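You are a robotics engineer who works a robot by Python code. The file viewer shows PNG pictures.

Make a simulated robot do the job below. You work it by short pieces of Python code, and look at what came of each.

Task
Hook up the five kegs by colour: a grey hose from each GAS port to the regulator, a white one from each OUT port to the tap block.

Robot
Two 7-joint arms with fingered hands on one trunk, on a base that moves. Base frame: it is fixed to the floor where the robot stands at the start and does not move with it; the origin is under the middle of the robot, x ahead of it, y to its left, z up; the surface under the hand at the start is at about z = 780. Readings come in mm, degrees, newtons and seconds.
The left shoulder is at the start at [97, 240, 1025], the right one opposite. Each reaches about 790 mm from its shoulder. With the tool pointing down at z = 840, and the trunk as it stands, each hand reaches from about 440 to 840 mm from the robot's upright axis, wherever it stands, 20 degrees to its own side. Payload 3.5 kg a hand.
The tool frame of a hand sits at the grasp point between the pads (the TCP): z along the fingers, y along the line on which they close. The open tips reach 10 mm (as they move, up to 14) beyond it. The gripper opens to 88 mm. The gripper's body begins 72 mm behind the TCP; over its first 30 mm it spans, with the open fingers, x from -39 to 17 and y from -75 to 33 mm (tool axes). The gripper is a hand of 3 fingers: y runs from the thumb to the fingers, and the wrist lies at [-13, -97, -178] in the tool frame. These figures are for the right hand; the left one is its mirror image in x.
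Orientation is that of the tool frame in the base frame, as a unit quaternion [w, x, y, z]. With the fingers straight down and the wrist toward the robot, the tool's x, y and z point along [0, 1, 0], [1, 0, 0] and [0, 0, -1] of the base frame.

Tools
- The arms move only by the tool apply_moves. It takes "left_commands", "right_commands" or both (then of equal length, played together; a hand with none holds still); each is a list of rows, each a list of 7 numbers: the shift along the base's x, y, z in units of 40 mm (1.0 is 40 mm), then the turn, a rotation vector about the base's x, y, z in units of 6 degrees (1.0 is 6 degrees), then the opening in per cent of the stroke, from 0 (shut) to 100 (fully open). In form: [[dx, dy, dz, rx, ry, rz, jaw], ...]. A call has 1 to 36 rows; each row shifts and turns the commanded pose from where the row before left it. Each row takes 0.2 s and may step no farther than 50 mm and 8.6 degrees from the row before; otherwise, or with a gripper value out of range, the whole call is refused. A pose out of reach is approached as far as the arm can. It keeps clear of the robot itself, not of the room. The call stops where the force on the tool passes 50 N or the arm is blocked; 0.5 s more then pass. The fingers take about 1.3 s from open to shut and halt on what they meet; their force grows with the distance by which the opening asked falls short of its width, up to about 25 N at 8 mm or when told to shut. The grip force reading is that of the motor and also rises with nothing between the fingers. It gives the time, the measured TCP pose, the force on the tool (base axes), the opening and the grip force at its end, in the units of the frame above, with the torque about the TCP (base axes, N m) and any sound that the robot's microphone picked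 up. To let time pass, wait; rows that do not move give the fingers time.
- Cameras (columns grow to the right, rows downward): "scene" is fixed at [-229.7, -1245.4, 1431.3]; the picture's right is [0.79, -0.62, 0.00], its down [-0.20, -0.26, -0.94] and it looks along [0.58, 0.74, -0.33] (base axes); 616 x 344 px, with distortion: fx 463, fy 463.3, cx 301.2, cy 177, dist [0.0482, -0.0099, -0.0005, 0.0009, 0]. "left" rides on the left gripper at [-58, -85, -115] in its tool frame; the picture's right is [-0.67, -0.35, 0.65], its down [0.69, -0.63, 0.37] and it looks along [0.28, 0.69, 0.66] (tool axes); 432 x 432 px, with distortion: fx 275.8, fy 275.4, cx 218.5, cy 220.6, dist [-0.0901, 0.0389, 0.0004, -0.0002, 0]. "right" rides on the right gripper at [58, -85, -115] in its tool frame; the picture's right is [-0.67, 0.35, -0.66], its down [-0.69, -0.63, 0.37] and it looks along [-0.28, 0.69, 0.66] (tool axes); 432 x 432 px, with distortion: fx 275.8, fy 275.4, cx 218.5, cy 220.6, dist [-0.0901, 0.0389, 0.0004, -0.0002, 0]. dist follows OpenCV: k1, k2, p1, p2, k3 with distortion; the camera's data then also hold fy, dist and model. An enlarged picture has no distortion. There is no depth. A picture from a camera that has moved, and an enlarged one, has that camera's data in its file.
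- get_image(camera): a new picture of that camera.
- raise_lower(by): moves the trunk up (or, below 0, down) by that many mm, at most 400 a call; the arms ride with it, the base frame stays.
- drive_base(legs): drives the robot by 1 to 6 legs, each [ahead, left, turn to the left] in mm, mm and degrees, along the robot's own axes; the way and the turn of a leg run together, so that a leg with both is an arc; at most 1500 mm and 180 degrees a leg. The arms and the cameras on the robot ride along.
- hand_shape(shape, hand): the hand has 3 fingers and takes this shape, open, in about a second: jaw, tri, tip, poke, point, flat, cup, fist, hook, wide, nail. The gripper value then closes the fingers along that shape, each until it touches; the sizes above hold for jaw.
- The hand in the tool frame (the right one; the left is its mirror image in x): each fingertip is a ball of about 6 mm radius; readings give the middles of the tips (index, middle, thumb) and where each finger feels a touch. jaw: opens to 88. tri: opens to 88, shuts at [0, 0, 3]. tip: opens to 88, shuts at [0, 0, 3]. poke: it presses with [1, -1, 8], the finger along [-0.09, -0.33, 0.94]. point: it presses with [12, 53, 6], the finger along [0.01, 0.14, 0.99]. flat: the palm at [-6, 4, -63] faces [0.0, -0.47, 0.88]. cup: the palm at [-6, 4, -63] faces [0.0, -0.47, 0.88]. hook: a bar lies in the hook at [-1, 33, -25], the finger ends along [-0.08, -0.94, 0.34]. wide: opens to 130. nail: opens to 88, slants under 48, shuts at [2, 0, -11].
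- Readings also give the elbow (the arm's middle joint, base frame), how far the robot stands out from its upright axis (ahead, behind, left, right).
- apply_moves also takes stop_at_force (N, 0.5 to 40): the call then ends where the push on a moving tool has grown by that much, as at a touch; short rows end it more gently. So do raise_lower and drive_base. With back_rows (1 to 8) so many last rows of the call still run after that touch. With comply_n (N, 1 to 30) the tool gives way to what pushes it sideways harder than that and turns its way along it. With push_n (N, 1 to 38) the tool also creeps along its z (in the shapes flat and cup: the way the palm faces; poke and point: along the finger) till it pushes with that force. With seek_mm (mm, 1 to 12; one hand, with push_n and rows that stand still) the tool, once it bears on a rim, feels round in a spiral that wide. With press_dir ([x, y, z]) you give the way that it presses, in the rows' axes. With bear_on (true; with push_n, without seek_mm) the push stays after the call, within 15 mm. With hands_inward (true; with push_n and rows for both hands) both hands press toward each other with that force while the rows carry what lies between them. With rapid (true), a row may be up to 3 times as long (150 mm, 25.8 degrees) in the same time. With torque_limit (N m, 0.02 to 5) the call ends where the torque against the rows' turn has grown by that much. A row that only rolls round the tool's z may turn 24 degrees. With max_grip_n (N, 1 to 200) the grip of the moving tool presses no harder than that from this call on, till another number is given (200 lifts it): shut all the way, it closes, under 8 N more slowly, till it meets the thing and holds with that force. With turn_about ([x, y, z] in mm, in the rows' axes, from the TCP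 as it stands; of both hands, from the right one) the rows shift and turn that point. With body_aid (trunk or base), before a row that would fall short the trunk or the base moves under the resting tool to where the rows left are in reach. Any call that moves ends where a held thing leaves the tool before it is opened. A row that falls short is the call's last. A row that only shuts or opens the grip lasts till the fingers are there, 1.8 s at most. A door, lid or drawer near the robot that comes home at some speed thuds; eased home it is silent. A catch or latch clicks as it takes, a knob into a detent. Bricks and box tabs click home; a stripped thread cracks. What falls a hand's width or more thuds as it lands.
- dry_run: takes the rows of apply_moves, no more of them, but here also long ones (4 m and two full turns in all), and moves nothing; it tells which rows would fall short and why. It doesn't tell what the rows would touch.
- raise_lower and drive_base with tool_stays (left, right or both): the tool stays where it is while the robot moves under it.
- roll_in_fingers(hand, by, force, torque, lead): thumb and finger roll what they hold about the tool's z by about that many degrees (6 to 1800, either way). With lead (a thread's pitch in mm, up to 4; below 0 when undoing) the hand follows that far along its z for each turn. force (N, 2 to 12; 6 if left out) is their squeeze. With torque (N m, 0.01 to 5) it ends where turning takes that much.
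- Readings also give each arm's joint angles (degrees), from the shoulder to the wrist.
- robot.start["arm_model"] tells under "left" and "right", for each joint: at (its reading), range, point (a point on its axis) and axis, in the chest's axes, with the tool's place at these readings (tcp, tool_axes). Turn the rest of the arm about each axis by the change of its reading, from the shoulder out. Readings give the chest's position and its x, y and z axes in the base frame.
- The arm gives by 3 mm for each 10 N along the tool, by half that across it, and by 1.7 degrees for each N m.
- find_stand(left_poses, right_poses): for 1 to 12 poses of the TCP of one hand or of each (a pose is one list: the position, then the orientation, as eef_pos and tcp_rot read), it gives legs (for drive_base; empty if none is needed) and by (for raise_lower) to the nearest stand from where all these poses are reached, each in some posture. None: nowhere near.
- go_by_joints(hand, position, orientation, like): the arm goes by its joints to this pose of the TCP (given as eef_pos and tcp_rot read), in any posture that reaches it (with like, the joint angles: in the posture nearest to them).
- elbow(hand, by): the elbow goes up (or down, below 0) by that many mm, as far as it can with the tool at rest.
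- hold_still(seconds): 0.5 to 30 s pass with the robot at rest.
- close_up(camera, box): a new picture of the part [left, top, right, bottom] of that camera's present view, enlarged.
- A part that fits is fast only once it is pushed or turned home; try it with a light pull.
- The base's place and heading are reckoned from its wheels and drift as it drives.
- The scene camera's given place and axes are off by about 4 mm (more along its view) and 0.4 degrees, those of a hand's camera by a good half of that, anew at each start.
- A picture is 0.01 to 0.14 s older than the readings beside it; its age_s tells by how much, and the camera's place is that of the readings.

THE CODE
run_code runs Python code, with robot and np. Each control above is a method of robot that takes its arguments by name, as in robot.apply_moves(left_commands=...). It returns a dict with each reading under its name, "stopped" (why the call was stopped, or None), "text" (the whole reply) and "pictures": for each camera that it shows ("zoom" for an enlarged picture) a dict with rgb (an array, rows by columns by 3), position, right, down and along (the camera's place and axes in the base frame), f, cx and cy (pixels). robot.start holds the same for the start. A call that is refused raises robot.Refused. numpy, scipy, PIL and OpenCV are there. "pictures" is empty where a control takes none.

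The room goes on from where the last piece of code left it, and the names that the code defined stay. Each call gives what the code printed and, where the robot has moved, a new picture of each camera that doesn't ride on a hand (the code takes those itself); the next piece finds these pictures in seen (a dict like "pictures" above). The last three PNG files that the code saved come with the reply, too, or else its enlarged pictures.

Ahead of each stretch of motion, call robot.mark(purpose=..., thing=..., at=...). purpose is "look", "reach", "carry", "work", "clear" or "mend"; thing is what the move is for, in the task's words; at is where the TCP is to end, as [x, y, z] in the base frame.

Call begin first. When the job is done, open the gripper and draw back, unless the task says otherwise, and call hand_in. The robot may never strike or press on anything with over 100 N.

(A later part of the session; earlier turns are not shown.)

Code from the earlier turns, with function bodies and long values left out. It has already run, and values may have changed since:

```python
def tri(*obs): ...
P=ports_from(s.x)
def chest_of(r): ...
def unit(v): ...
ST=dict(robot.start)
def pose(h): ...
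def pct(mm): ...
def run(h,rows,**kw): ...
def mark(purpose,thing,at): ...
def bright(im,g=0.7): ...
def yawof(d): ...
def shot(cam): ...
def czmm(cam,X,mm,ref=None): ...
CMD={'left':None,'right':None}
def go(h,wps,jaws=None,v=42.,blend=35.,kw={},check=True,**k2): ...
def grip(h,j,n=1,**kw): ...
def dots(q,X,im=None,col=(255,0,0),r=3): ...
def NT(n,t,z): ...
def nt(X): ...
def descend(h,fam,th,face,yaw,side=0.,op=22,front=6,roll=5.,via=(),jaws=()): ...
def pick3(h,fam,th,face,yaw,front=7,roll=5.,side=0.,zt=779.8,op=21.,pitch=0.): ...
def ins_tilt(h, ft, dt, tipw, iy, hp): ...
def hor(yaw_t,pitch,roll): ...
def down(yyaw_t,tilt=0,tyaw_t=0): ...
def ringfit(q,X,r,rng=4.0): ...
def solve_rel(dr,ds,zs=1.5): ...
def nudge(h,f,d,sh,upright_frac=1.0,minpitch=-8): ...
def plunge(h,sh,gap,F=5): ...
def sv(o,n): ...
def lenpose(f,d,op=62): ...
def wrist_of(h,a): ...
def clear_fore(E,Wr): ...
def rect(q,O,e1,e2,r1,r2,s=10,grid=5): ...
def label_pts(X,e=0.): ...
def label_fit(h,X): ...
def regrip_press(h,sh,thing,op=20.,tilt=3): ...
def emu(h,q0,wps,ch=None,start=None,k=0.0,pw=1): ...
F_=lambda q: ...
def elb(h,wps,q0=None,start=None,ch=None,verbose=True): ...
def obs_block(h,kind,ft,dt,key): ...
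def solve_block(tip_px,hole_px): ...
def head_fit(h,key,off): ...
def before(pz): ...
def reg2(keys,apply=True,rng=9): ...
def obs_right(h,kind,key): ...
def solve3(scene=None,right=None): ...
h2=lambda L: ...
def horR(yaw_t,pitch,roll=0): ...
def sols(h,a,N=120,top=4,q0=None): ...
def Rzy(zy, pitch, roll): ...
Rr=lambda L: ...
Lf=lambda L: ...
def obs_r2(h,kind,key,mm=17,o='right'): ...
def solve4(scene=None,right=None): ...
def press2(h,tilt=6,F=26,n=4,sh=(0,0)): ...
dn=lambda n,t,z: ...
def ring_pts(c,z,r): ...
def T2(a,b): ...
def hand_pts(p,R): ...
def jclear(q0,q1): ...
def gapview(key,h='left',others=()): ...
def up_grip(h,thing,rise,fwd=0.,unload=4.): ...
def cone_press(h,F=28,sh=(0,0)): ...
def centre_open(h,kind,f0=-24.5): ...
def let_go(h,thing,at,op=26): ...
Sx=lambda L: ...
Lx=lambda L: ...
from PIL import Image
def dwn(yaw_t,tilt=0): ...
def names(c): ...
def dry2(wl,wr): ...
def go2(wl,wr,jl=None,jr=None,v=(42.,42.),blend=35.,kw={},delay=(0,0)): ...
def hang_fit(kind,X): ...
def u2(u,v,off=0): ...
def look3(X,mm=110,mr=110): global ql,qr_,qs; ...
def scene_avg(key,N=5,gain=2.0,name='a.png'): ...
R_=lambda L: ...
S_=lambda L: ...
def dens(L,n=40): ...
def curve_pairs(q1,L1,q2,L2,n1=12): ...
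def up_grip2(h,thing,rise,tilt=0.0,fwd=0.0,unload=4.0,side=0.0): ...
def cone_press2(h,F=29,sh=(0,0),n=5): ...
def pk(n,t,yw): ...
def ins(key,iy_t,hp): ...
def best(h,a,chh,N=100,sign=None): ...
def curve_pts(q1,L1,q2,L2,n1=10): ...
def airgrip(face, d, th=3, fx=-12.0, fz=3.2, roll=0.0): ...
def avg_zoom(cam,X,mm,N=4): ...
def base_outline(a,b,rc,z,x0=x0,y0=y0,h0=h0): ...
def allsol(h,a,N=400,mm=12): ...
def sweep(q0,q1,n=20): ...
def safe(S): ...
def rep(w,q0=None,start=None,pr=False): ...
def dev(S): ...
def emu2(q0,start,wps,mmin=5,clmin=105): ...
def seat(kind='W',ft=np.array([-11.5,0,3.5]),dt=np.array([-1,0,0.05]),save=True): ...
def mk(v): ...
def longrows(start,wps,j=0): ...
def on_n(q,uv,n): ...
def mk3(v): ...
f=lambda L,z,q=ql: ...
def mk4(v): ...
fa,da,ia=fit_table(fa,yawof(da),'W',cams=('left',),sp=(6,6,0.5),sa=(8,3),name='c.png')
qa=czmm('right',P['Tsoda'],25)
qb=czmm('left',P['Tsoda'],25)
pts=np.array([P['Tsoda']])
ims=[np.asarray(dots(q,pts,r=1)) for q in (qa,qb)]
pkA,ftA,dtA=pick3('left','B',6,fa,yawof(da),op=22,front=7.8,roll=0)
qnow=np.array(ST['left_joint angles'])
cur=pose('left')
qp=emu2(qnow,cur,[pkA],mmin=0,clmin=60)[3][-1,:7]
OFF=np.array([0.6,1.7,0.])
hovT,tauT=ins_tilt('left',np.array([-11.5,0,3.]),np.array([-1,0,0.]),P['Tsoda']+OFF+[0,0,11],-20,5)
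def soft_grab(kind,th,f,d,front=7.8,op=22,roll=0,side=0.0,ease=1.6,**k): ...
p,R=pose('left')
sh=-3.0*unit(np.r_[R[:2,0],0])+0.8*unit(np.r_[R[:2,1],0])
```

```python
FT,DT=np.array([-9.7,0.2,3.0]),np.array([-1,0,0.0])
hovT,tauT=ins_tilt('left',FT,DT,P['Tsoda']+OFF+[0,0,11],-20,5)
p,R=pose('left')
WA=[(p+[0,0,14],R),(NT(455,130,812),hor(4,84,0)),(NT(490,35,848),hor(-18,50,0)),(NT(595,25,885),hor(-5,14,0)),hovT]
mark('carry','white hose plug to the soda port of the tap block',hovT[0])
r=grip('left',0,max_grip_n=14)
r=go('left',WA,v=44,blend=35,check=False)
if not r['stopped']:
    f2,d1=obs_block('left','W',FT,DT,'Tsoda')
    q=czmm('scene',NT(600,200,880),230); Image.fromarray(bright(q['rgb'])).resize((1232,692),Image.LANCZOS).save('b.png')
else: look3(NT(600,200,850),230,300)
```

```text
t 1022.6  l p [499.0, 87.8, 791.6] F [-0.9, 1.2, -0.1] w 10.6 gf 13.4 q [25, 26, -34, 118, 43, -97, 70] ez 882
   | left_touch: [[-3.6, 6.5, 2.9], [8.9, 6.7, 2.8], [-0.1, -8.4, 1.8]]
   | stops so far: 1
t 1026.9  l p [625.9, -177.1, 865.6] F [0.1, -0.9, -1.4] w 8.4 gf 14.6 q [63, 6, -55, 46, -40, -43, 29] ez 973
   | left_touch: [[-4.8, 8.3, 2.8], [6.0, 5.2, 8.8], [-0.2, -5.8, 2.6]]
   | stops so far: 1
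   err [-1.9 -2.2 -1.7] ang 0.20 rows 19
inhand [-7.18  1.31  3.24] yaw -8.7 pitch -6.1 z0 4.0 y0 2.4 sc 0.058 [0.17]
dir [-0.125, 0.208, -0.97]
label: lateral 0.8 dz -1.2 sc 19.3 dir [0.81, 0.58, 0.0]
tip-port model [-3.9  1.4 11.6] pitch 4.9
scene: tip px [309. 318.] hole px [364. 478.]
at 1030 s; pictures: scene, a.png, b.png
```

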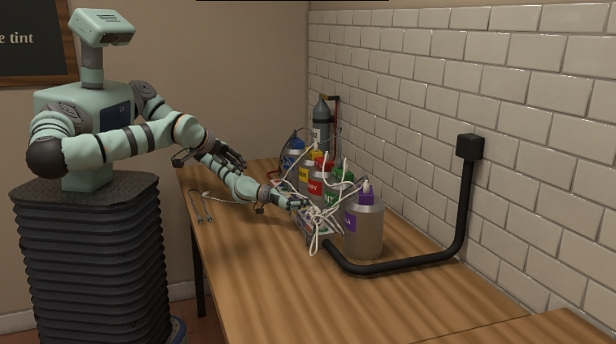

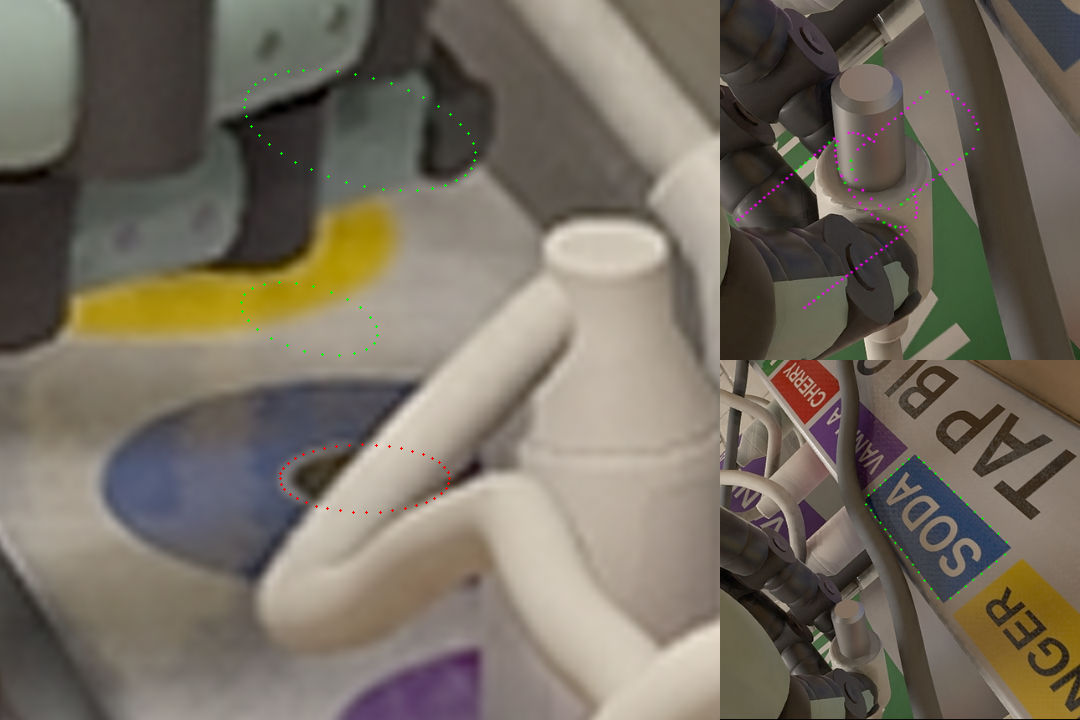

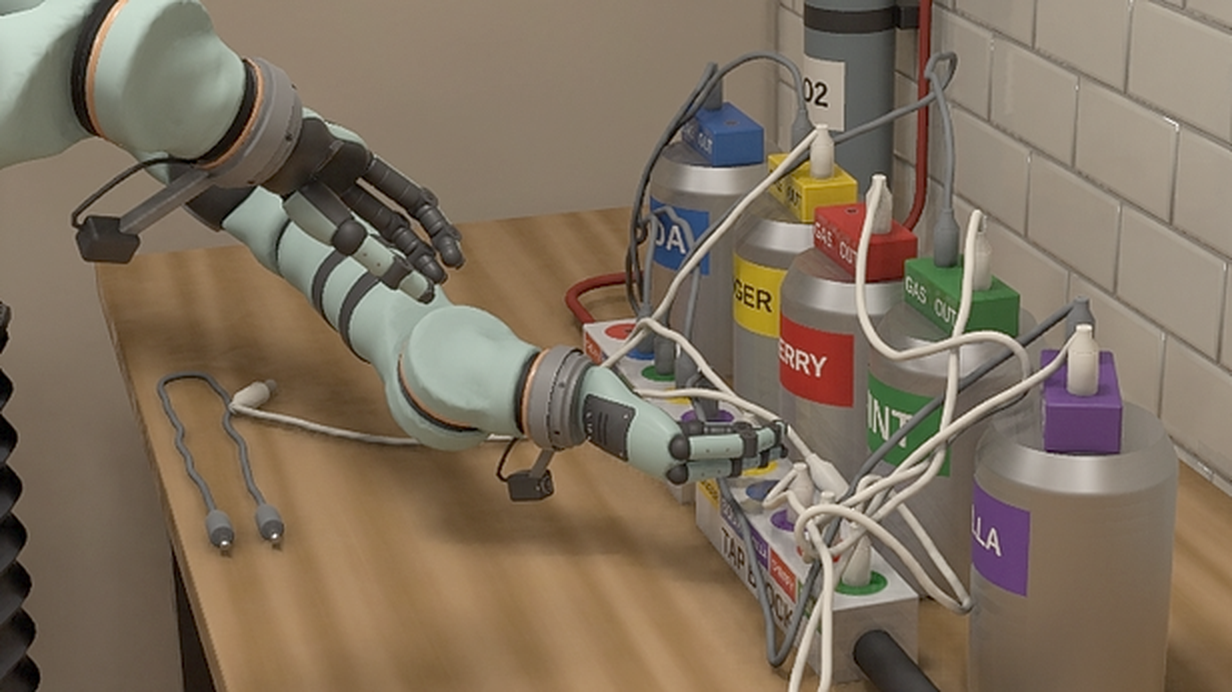

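```python
qs=avg_zoom('scene',NT(660,60,850),70); qr_=avg_zoom('right',NT(660,80,850),120); ql=shot('left')
Image.fromarray(bright(qs['rgb'])).resize((1540,865),Image.LANCZOS).save('a.png')
Image.fromarray(np.hstack([bright(ql['rgb']),bright(qr_['rgb'])])).resize((1728,864),Image.LANCZOS).save('b.png')
r=robot.hold_still(seconds=0.5) if False else None
print(ST['left_grip_width'])
```

```text
8.4
at 1030 s; pictures: a.png, b.png
```

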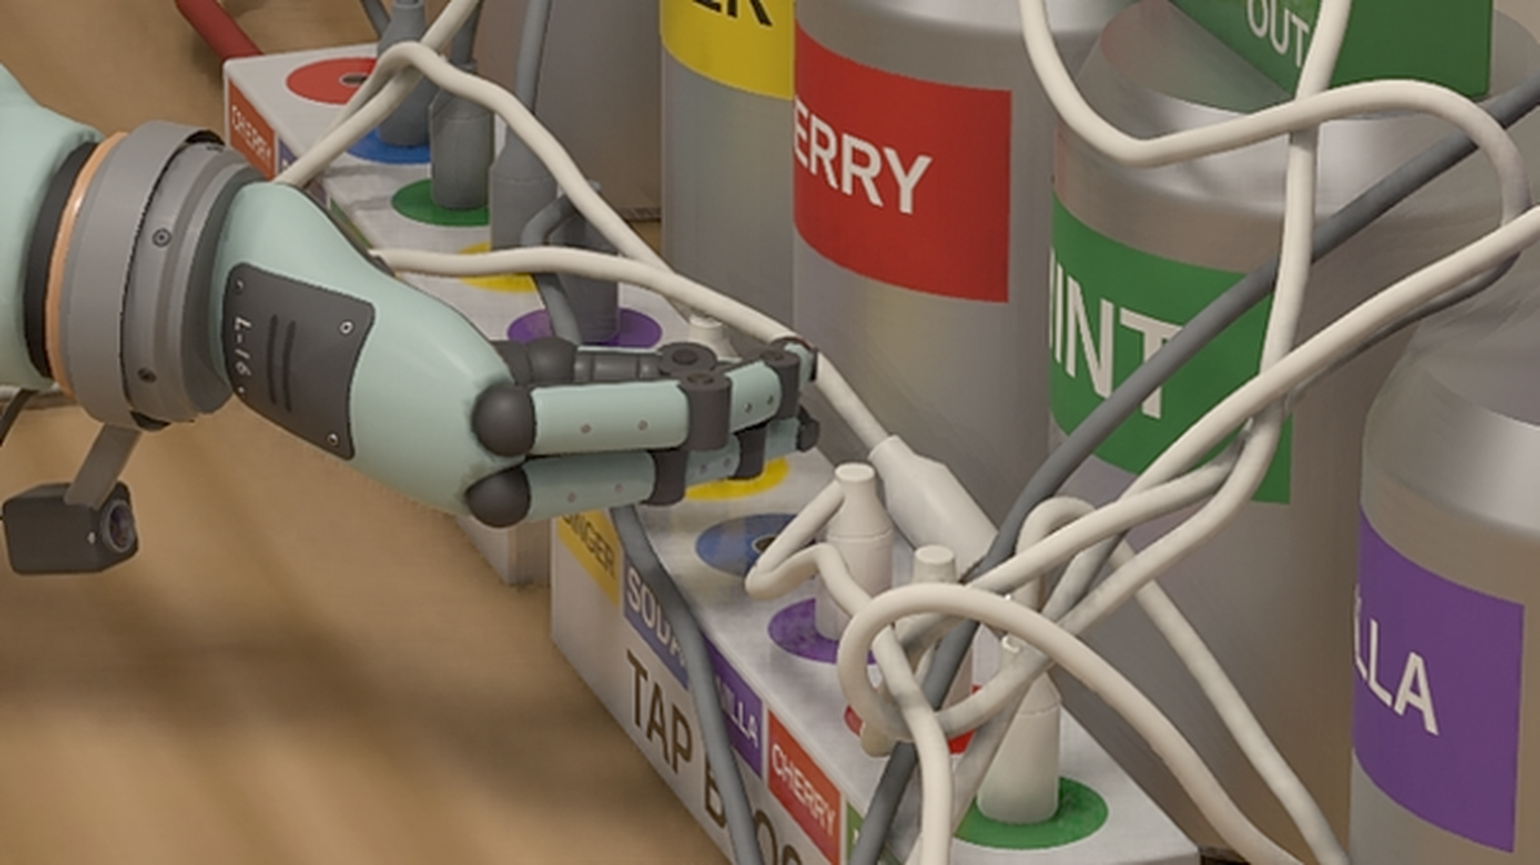

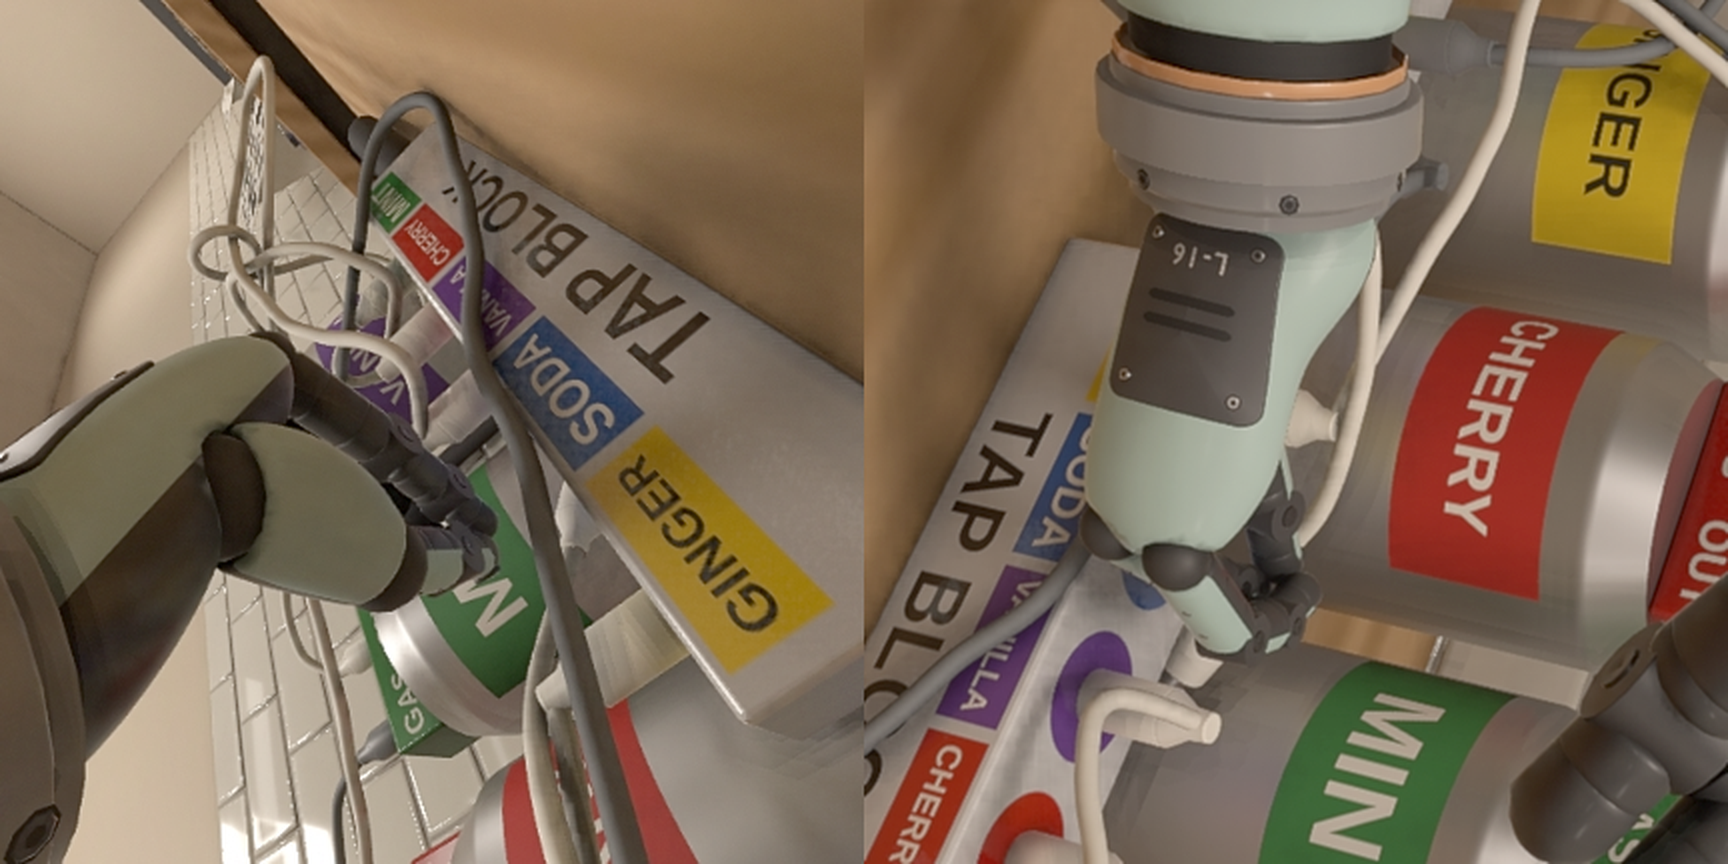

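```python
qs=avg_zoom('scene',NT(470,300,800),120)
Image.fromarray(bright(qs['rgb'])).resize((1540,865),Image.LANCZOS).save('a.png')
qr_=shot('right'); Image.fromarray(bright(qr_['rgb'])).resize((864,864),Image.LANCZOS).save('b.png')
```

```text
at 1030 s; pictures: a.png, b.png
```

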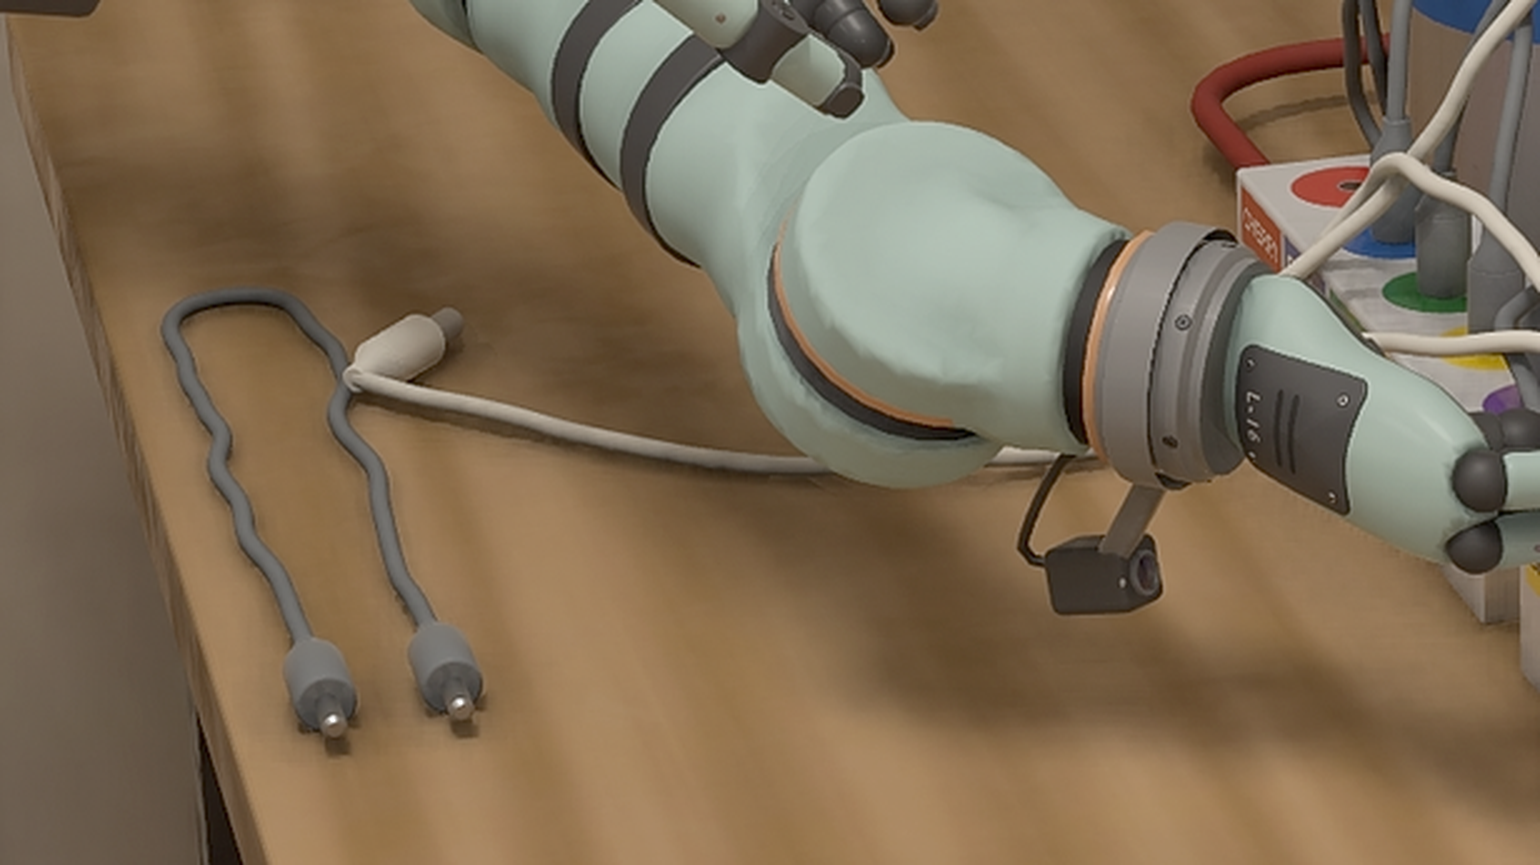

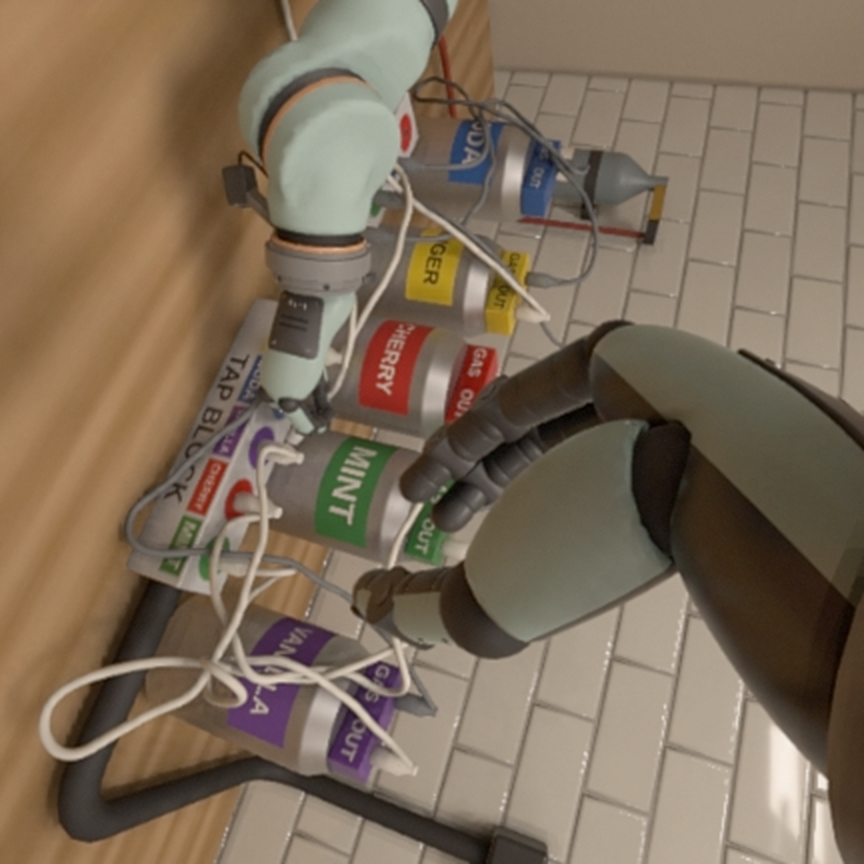

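```python
import inspect, time
q=shot('scene')
Image.fromarray(bright(q['rgb'])).resize((1232,688),Image.LANCZOS).save('a.png')
qs=czmm('scene',NT(520,200,820),260)
Image.fromarray(bright(qs['rgb'])).resize((1540,865),Image.LANCZOS).save('b.png')
ql=shot('left'); qr_=shot('right')
Image.fromarray(np.hstack([bright(ql['rgb']),bright(qr_['rgb'])])).resize((1728,864),Image.LANCZOS).save('c.png')
for k in P: print(k, nt(P[k]).round(1))
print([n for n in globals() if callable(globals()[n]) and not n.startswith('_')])
```

```text
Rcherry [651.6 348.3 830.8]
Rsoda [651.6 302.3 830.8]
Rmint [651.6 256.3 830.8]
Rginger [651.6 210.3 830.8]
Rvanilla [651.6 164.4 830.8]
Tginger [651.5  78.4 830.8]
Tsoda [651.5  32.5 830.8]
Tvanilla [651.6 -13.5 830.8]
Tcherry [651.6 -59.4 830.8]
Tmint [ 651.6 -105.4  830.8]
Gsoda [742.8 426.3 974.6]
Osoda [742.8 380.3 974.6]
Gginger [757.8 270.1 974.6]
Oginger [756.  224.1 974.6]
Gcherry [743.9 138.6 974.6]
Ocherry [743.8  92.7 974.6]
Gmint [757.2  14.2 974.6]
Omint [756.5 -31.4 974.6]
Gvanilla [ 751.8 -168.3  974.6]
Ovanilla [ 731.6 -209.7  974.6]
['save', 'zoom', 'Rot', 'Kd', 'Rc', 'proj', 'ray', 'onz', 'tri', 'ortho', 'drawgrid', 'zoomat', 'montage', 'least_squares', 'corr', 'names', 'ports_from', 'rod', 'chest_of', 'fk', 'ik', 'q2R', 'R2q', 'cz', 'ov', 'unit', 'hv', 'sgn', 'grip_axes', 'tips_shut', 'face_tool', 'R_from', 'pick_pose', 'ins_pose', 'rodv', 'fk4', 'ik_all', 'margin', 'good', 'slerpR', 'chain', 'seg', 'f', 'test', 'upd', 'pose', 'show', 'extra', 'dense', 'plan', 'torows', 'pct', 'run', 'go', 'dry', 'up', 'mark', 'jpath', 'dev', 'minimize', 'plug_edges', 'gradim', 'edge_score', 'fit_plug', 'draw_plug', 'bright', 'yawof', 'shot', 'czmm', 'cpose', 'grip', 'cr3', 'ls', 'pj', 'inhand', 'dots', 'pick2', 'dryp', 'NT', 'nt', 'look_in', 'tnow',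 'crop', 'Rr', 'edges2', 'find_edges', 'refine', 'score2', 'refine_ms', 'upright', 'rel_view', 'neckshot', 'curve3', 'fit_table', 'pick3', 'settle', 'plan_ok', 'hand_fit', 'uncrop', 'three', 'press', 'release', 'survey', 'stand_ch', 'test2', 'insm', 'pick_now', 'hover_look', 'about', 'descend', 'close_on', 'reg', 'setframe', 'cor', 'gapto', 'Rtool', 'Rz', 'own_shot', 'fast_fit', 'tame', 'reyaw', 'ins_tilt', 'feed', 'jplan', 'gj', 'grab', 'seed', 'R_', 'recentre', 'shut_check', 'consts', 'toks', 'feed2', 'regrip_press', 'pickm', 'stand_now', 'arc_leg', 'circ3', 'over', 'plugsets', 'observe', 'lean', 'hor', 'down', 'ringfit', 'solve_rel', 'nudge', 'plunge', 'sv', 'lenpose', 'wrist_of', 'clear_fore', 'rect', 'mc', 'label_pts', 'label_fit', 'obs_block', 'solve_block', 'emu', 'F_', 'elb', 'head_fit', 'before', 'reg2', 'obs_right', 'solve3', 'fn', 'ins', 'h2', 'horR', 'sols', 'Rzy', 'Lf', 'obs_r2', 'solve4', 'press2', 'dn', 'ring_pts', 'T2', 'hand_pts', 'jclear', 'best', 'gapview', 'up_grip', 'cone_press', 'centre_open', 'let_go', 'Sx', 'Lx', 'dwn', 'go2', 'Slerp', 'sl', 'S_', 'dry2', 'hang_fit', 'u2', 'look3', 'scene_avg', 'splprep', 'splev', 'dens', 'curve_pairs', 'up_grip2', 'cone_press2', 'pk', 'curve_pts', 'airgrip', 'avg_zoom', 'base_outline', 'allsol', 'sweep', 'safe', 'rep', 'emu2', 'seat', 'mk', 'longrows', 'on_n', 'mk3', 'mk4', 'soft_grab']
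at 1030 s; pictures: a.png, b.png, c.png
```

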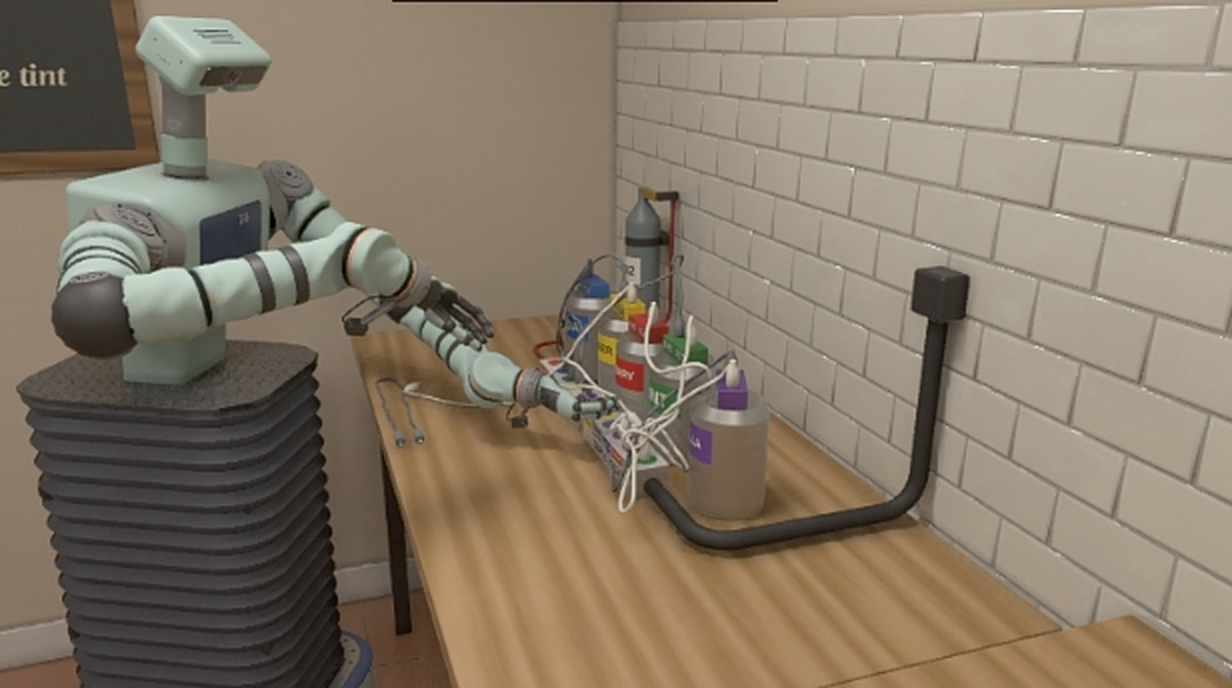

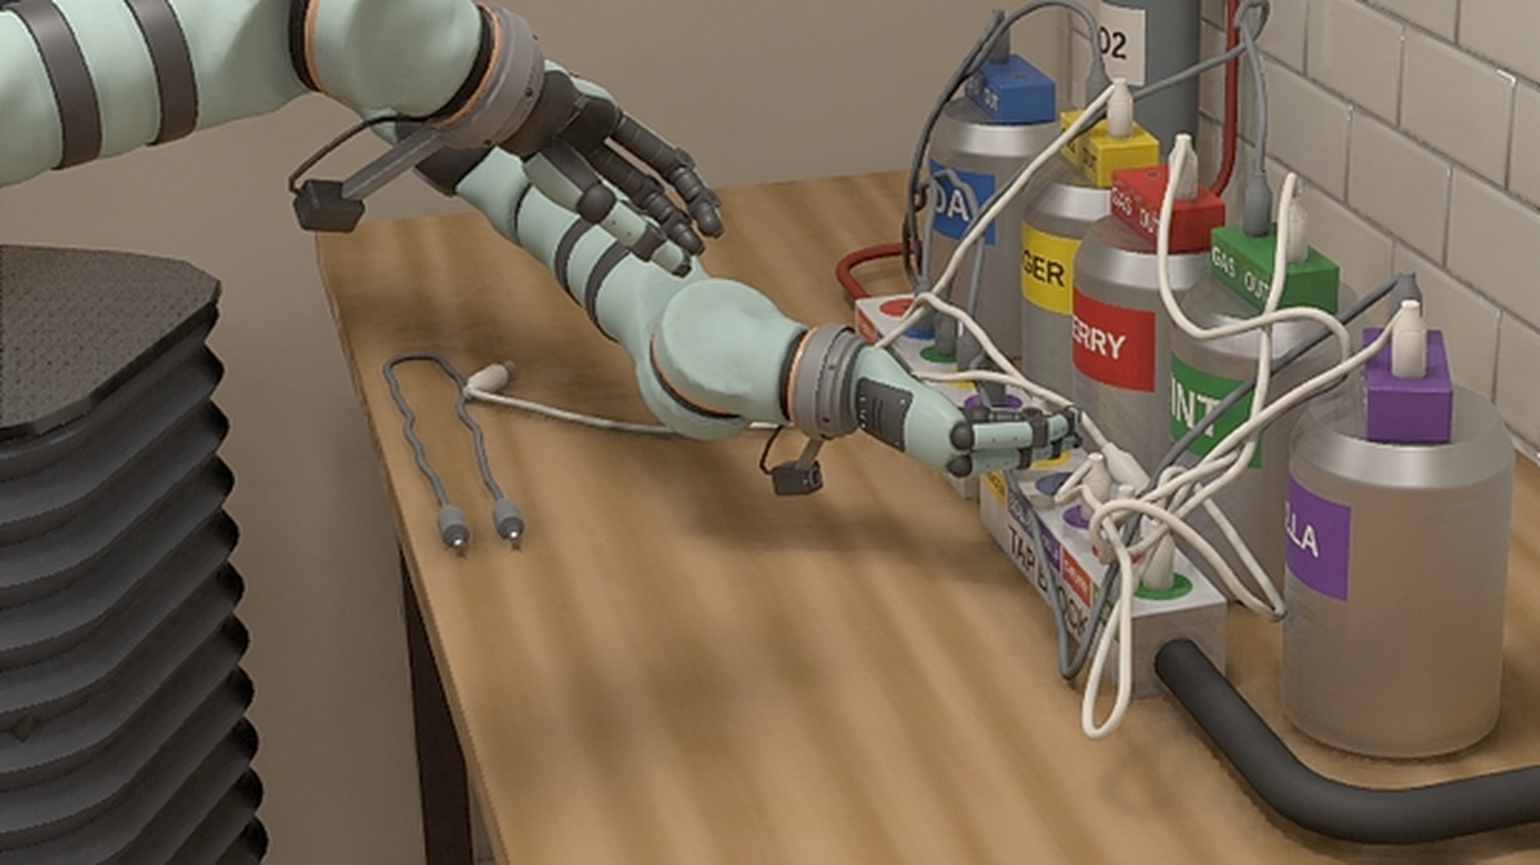

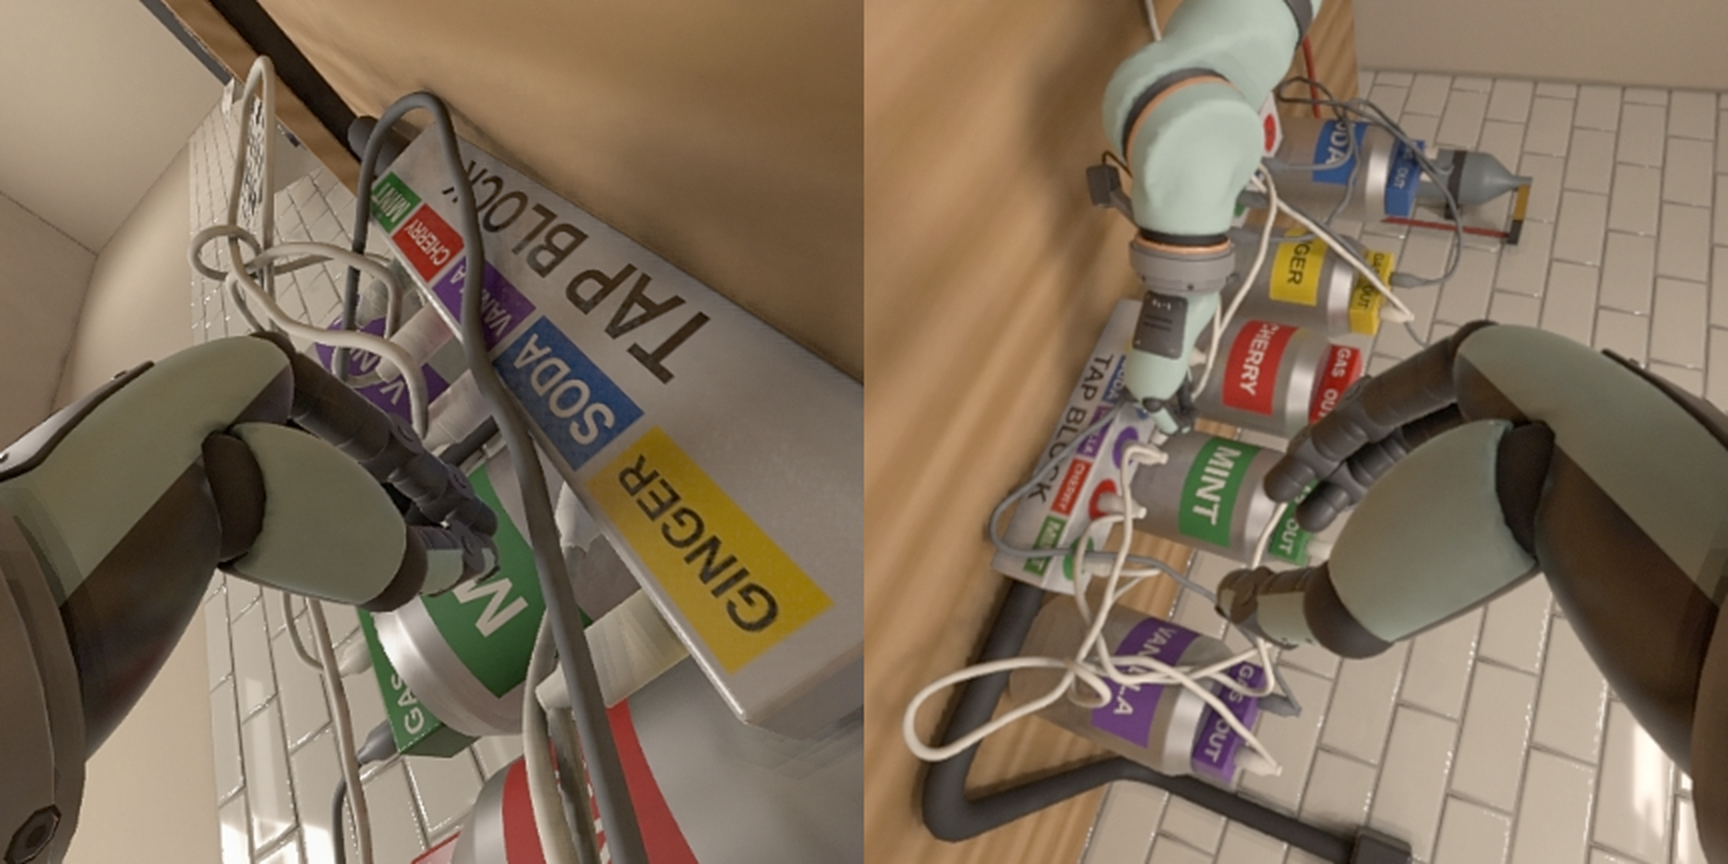

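```python
qa=avg_zoom('scene',NT(660,60,850),90); qb=avg_zoom('scene',NT(380,370,790),70)
Image.fromarray(bright(qa['rgb'])).resize((1232,692),Image.LANCZOS).save('a.png')
Image.fromarray(bright(qb['rgb'])).resize((1232,692),Image.LANCZOS).save('b.png')
qra=avg_zoom('right',NT(650,100,850),130)
Image.fromarray(bright(qra['rgb'])).resize((1000,1000),Image.LANCZOS).save('c.png')
print(ST.keys())
for h in('left','right'):
    p,R=pose(h); print(h,nt(p).round(1),'z yaw_t',round(yawof(R[:,2])+18.6,1),R.round(2).tolist(), ST[h+'_joint angles'])
```

```text
dict_keys(['stopped', 'text', 't', 'left_eef_pos', 'left_tcp_rot', 'left_force', 'left_ft_torque', 'left_grip_width', 'left_grip_force', 'left_shape', 'left_fingertips', 'left_joint angles', 'left_elbow', 'right_eef_pos', 'right_tcp_rot', 'right_force', 'right_ft_torque', 'right_grip_width', 'right_grip_force', 'right_shape', 'right_fingertips', 'right_joint angles', 'right_elbow', 'trunk travel left (down, up)', 'robot x, y, heading', 'stands out', 'chest position', 'chest axes', 'pictures', 'arm_model', 'left hand out of reach, approached as far as the arm can', "left joints allow a turn about the tool's z of", 'left_mean force', 'left_touch', 'right_mean force', 'stopped in row 4 (left hand)', 'stopped in row 6 (left hand)', 'stopped in row 15 (left hand)', 'the left tool went since the first touch', 'stopped in row 2 (left hand)', 'heard', 'stopped in row 5 (left hand)', 'stopped in row 23 (left hand)', 'the left forearm leant on something, up to 14 N', 'stops so far', 'stopped in row 18 (left hand)', 'stopped in row 1 (left hand)', "right joints allow a turn about the tool's z of", 'right_touch', 'stopped in row 7 (right hand)', 'stopped (left hand)', 'stopped in row 8 (left hand)'])
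left [649.7  31.8 865.6] z yaw_t -1.5 [[0.08, -0.34, 0.94], [-0.03, -0.94, -0.34], [1.0, -0.0, -0.08]] [62.8, 6.0, -55.1, 46.1, -39.8, -43.1, 29.0]
right [ 415.2  -80.8 1035.1] z yaw_t -26.7 [[-0.49, 0.72, 0.5], [0.51, 0.7, -0.5], [-0.71, 0.01, -0.71]] [63.4, 77.0, -45.6, 109.2, 105.1, -46.4, -49.7]
at 1030 s; pictures: a.png, b.png, c.png
```

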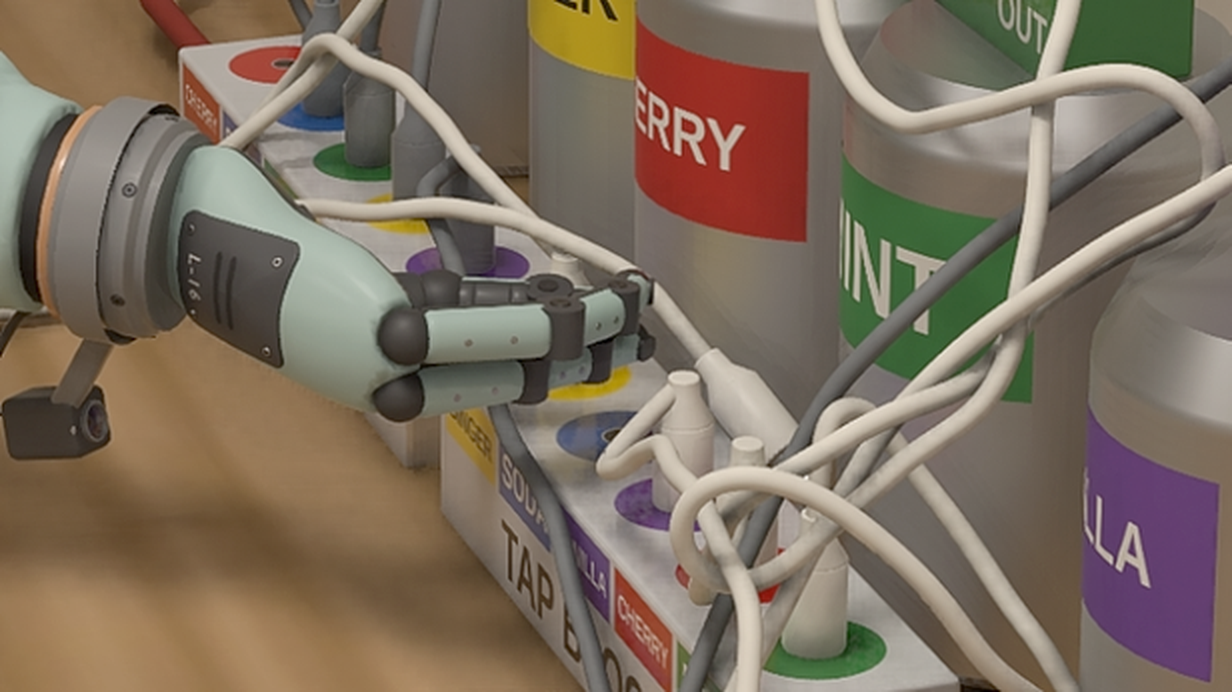

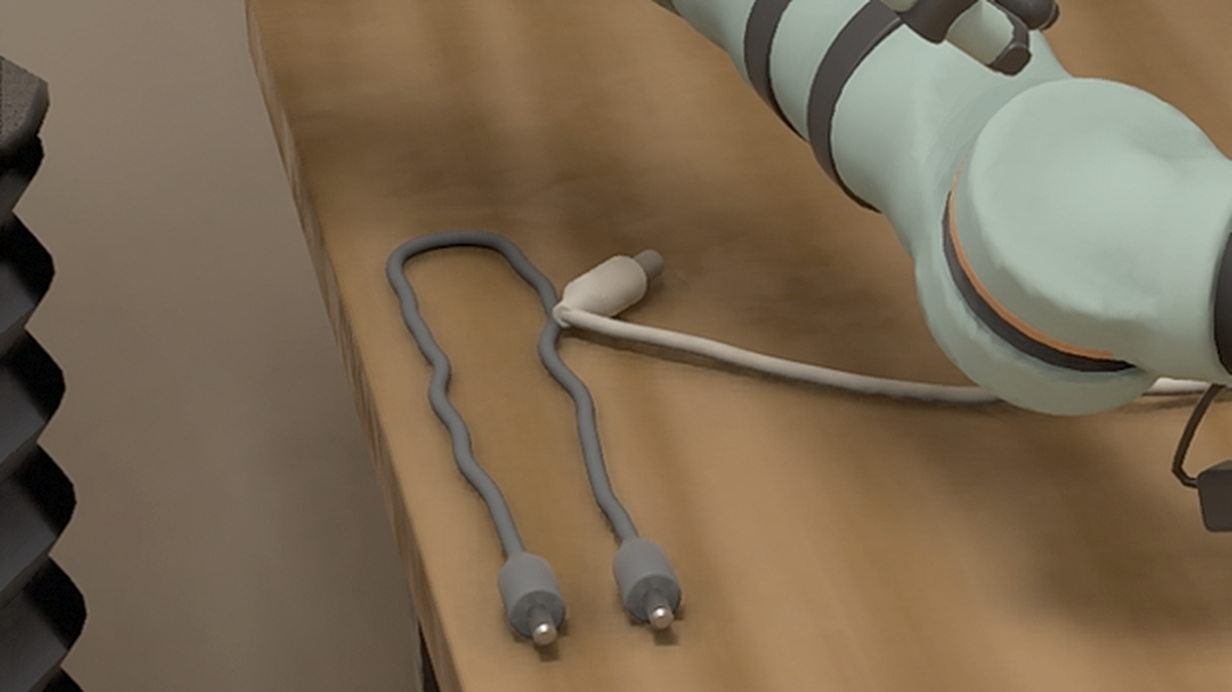

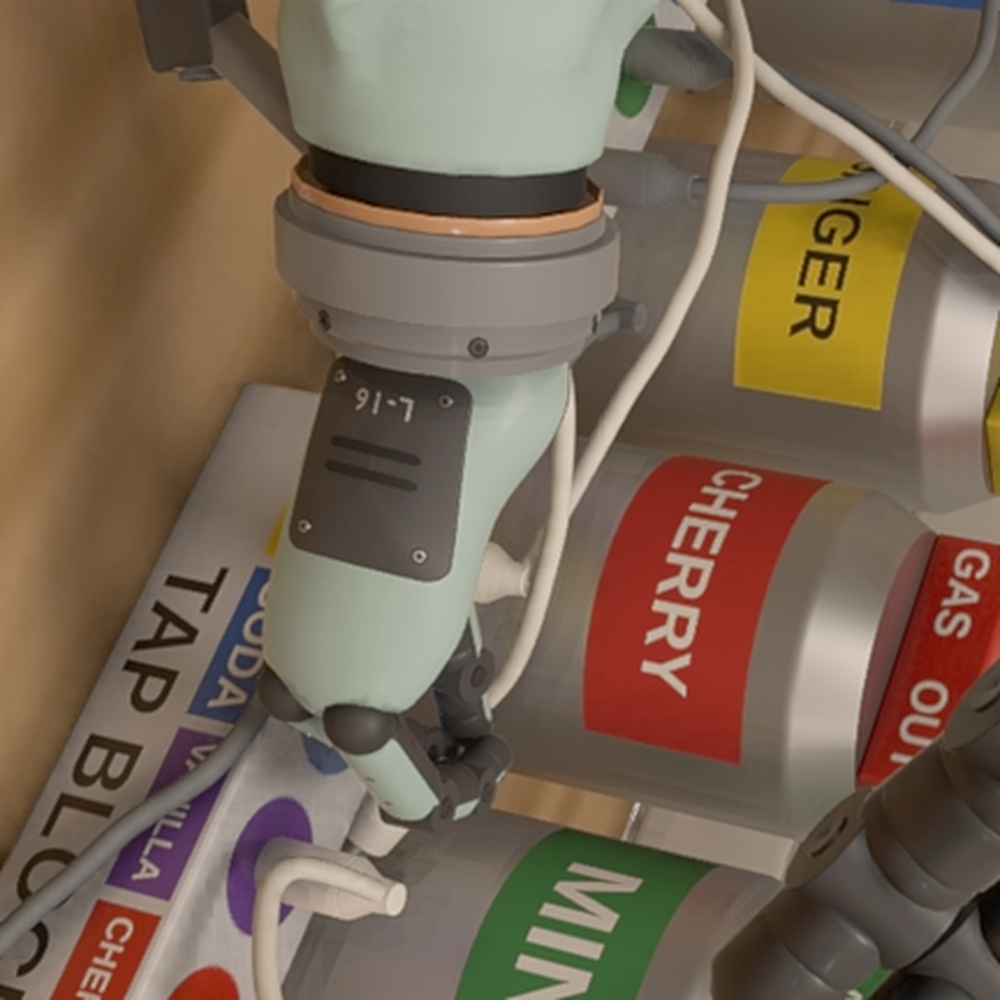

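```python
print(qa['rgb'].shape,qra['rgb'].shape)
sa=np.array([qa['rgb'].shape[1]/1232,qa['rgb'].shape[0]/692]); sr=qra['rgb'].shape[0]/1000
S=lambda L:[tuple(np.array(p)*sa) for p in L]; Rr_=lambda L:[tuple(np.array(p)*sr) for p in L]
low_s=[(302,207),(360,211),(420,208),(480,211),(520,220)]
up_s=[(330,42),(365,65),(400,85),(430,115),(460,150),(490,185),(520,210),(560,238),(600,256),(635,275),(670,315),(705,352)]
up_r=[(735,0),(742,60),(735,150),(718,250),(670,340),(620,420),(575,505),(555,560),(540,620),(520,675),(497,705)]
low_r=[(568,372),(568,420),(566,470),(560,520),(540,565)]
print('up-up'); curve_pairs(qa,S(up_s),qra,Rr_(up_r),12)
print('low-low'); curve_pairs(qa,S(low_s),qra,Rr_(low_r),6)
print('neck',[nt(tri((qa,S([(708,356)])[0]),(qra,Rr_([u])[0]))[0]).round() for u in[(400,820)]])
```

```text
(346, 616, 3) (432, 432, 3)
up-up
[(632, 234, 877), (627, 218, 883)]
[(660, 287, 849), (623, 167, 894)]
[(631, 157, 889)]
[(636, 143, 884)]
[(639, 128, 879)]
[(642, 111, 874)]
[(647, 96, 871)]
[(651, 74, 871)]
[(659, 64, 869)]
[(666, 54, 864)]
[]
[]
low-low
[]
[]
[]
[(630, 128, 864), (626, 116, 870), (624, 110, 872), (623, 107, 874), (622, 103, 875), (621, 99, 877), (610, 67, 889)]
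[(641, 122, 863), (640, 119, 865), (638, 116, 866), (637, 112, 868), (636, 108, 870), (634, 103, 872), (633, 100, 873), (632, 95, 875), (631, 92, 876), (630, 89, 878)]
[(656, 129, 856), (655, 126, 857), (653, 122, 859), (652, 119, 861), (650, 114, 863), (649, 108, 865), (648, 105, 866), (646, 102, 868), (645, 99, 869), (643, 94, 871)]
neck [array([666.,  11., 855.])]
at 1030 s; pictures: none, as the robot has not moved
```

```python
ch=chest_of(ST)
Lw=[(NT(590,34,872),hor(0,5,0)),(NT(530,30,890),hor(0,5,0))]
for yw,tl in((15,25),(15,40),(30,30),(0,35)):
    Rw=[(NT(575,105,975),dwn(yw,tl)),(NT(632,125,880),dwn(yw,tl))]
    print(yw,tl); dry2(Lw,Rw); elb('right',Rw,verbose=True)
```

```text
15 25
13 every row is in reach
left fingertips at the last pose, as now bent (base frame): [[513.0, -145.0, 884.0], [514.0, -144.0, 898.0], [514.0, -139.0, 889.0]]
right fingertips at the last pose, as now bent (base frame): [[657.0, -80.0, 885.0], [656.0, -94.0, 885.0], [623.0, -83.0, 870.0]]
  end [ 68.  16. -50.  59.  56. -34.  17.] elbow [ 200.   -1. 1010.] min clear 221 min ez 1010 err 0.2 margin 35
  end [ 70.  17. -54.  59.  56. -33.  20.] elbow [ 201.   -6. 1018.] min clear 221 min ez 1018 err 0.2 margin 35
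  end [ 71.  18. -55.  59.  57. -32.  21.] elbow [ 202.   -8. 1021.] min clear 221 min ez 1021 err 0.2 margin 35
  end [ 71.  18. -56.  59.  57. -31.  22.] elbow [ 203.   -9. 1023.] min clear 221 min ez 1023 err 0.2 margin 35
15 40
13 right hand would fall short: row 12, 13 (row 12: the arm would meet the other arm; short by 24.0 mm and 0.0 degrees; the last pose is in reach with the trunk moved by -50.0 mm; with body_aid the robot looks for a place from which the rows are in reach)
left fingertips at the last pose, as now bent (base frame): [[513.0, -145.0, 884.0], [514.0, -144.0, 898.0], [514.0, -139.0, 889.0]]
right fingertips at the last pose, as now bent (base frame): [[655.0, -79.0, 890.0], [654.0, -93.0, 890.0], [626.0
  end [ 60.  16. -46.  62.  42. -15.  13.] elbow [174.  -1. 973.] min clear 174 min ez 965 err 0.1 margin 35
  end [ 60.  16. -46.  62.  41. -15.  14.] elbow [174.  -1. 973.] min clear 174 min ez 966 err 0.1 margin 35
  end [ 60.  16. -47.  62.  41. -15.  15.] elbow [174.  -2. 974.] min clear 174 min ez 968 err 0.1 margin 35
  end [ 60.  16. -47.  62.  41. -15.  15.] elbow [174.  -2. 974.] min clear 174 min ez 968 err 0.1 margin 35
30 30
12 every row is in reach
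left fingertips at the last pose, as now bent (base frame): [[513.0, -145.0, 884.0], [514.0, -144.0, 898.0], [514.0, -139.0, 889.0]]
right fingertips at the last pose, as now bent (base frame): [[655.0, -76.0, 887.0], [657.0, -90.0, 887.0], [624.0, -87.0, 868.0]]
  end [ 67.  13. -40.  48.  97. -37. -37.] elbow [ 202.   11. 1005.] min clear 206 min ez 1005 err 0.2 margin 35
  end [ 69.  15. -45.  48. 101. -34. -38.] elbow [ 203.    4. 1012.] min clear 206 min ez 1012 err 0.2 margin 35
  end [ 69.  15. -46.  48. 102. -34. -38.] elbow [ 204.    3. 1013.] min clear 206 min ez 1013 err 0.2 margin 35
  end [ 70.  16. -48.  48. 105. -32. -38.] elbow [ 204.    1. 1017.] min clear 206 min ez 1017 err 0.2 margin 35
0 35
14 right hand would fall short: row 13 (row 13: the arm would meet the other arm; short by 9.0 mm and 0.0 degrees; the last pose is in reach with the trunk moved by -50.0 mm; with body_aid the robot looks for a place from which the rows are in reach)
left fingertips at the last pose, as now bent (base frame): [[513.0, -145.0, 884.0], [514.0, -144.0, 898.0], [514.0, -139.0, 889.0]]
right fingertips at the last pose, as now bent (base frame): [[656.0, -85.0, 888.0], [651.0, -98.0, 888.0], [625.0, -80
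  end [ 56.   8. -38.  67.  10. -37.  46.] elbow [174.  36. 952.] min clear 180 min ez 950 err 0.2 margin 31
  end [ 57.   9. -40.  67.  10. -37.  49.] elbow [175.  31. 955.] min clear 182 min ez 954 err 0.2 margin 32
  end [ 58.  10. -42.  67.  10. -37.  52.] elbow [177.  27. 959.] min clear 184 min ez 958 err 0.2 margin 33
  end [ 58.  10. -41.  67.  10. -37.  51.] elbow [176.  27. 958.] min clear 183 min ez 957 err 0.2 margin 33
at 1030 s; pictures: scene
```

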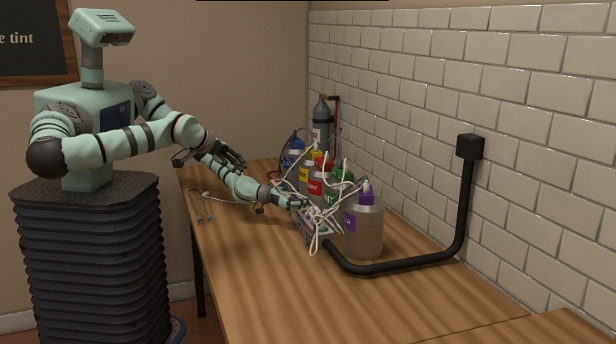

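```python
Lw=[(NT(590,34,872),hor(0,5,0)),(NT(510,25,888),hor(0,5,0))]
Rw=[(NT(590,95,960),dwn(20,25))]
mark('reach','white soda hose',Rw[-1][0])
r=go2(Lw,Rw,jl=[pct(4),pct(30)],jr=[pct(20)],v=(30.,42.),delay=(0,1))
qs=avg_zoom('scene',NT(640,110,860),110); qr_=avg_zoom('right',NT(640,100,870),110); ql=avg_zoom('left',NT(640,100,870),110)
Image.fromarray(bright(qs['rgb'])).resize((1232,692),Image.LANCZOS).save('a.png')
Image.fromarray(np.hstack([bright(ql['rgb']),bright(qr_['rgb'])])).resize((1728,864),Image.LANCZOS).save('b.png')
```

```text
t 1032.6  l p [489.8, -140.1, 885.8] F [0.8, 0.3, 0.2] w 29.9 gf 0.1 q [50, 0, -54, 73, -32, -66, 14] ez 920
t 1032.6  r p [589.6, -97.6, 961.3] F [-0.3, 0.0, 0.3] w 20.6 gf 0.1 q [73, 33, -54, 79, 71, -42, 21] ez 1062
   | stops so far: 1
rows 11
at 1033 s; pictures: scene, a.png, b.png
```

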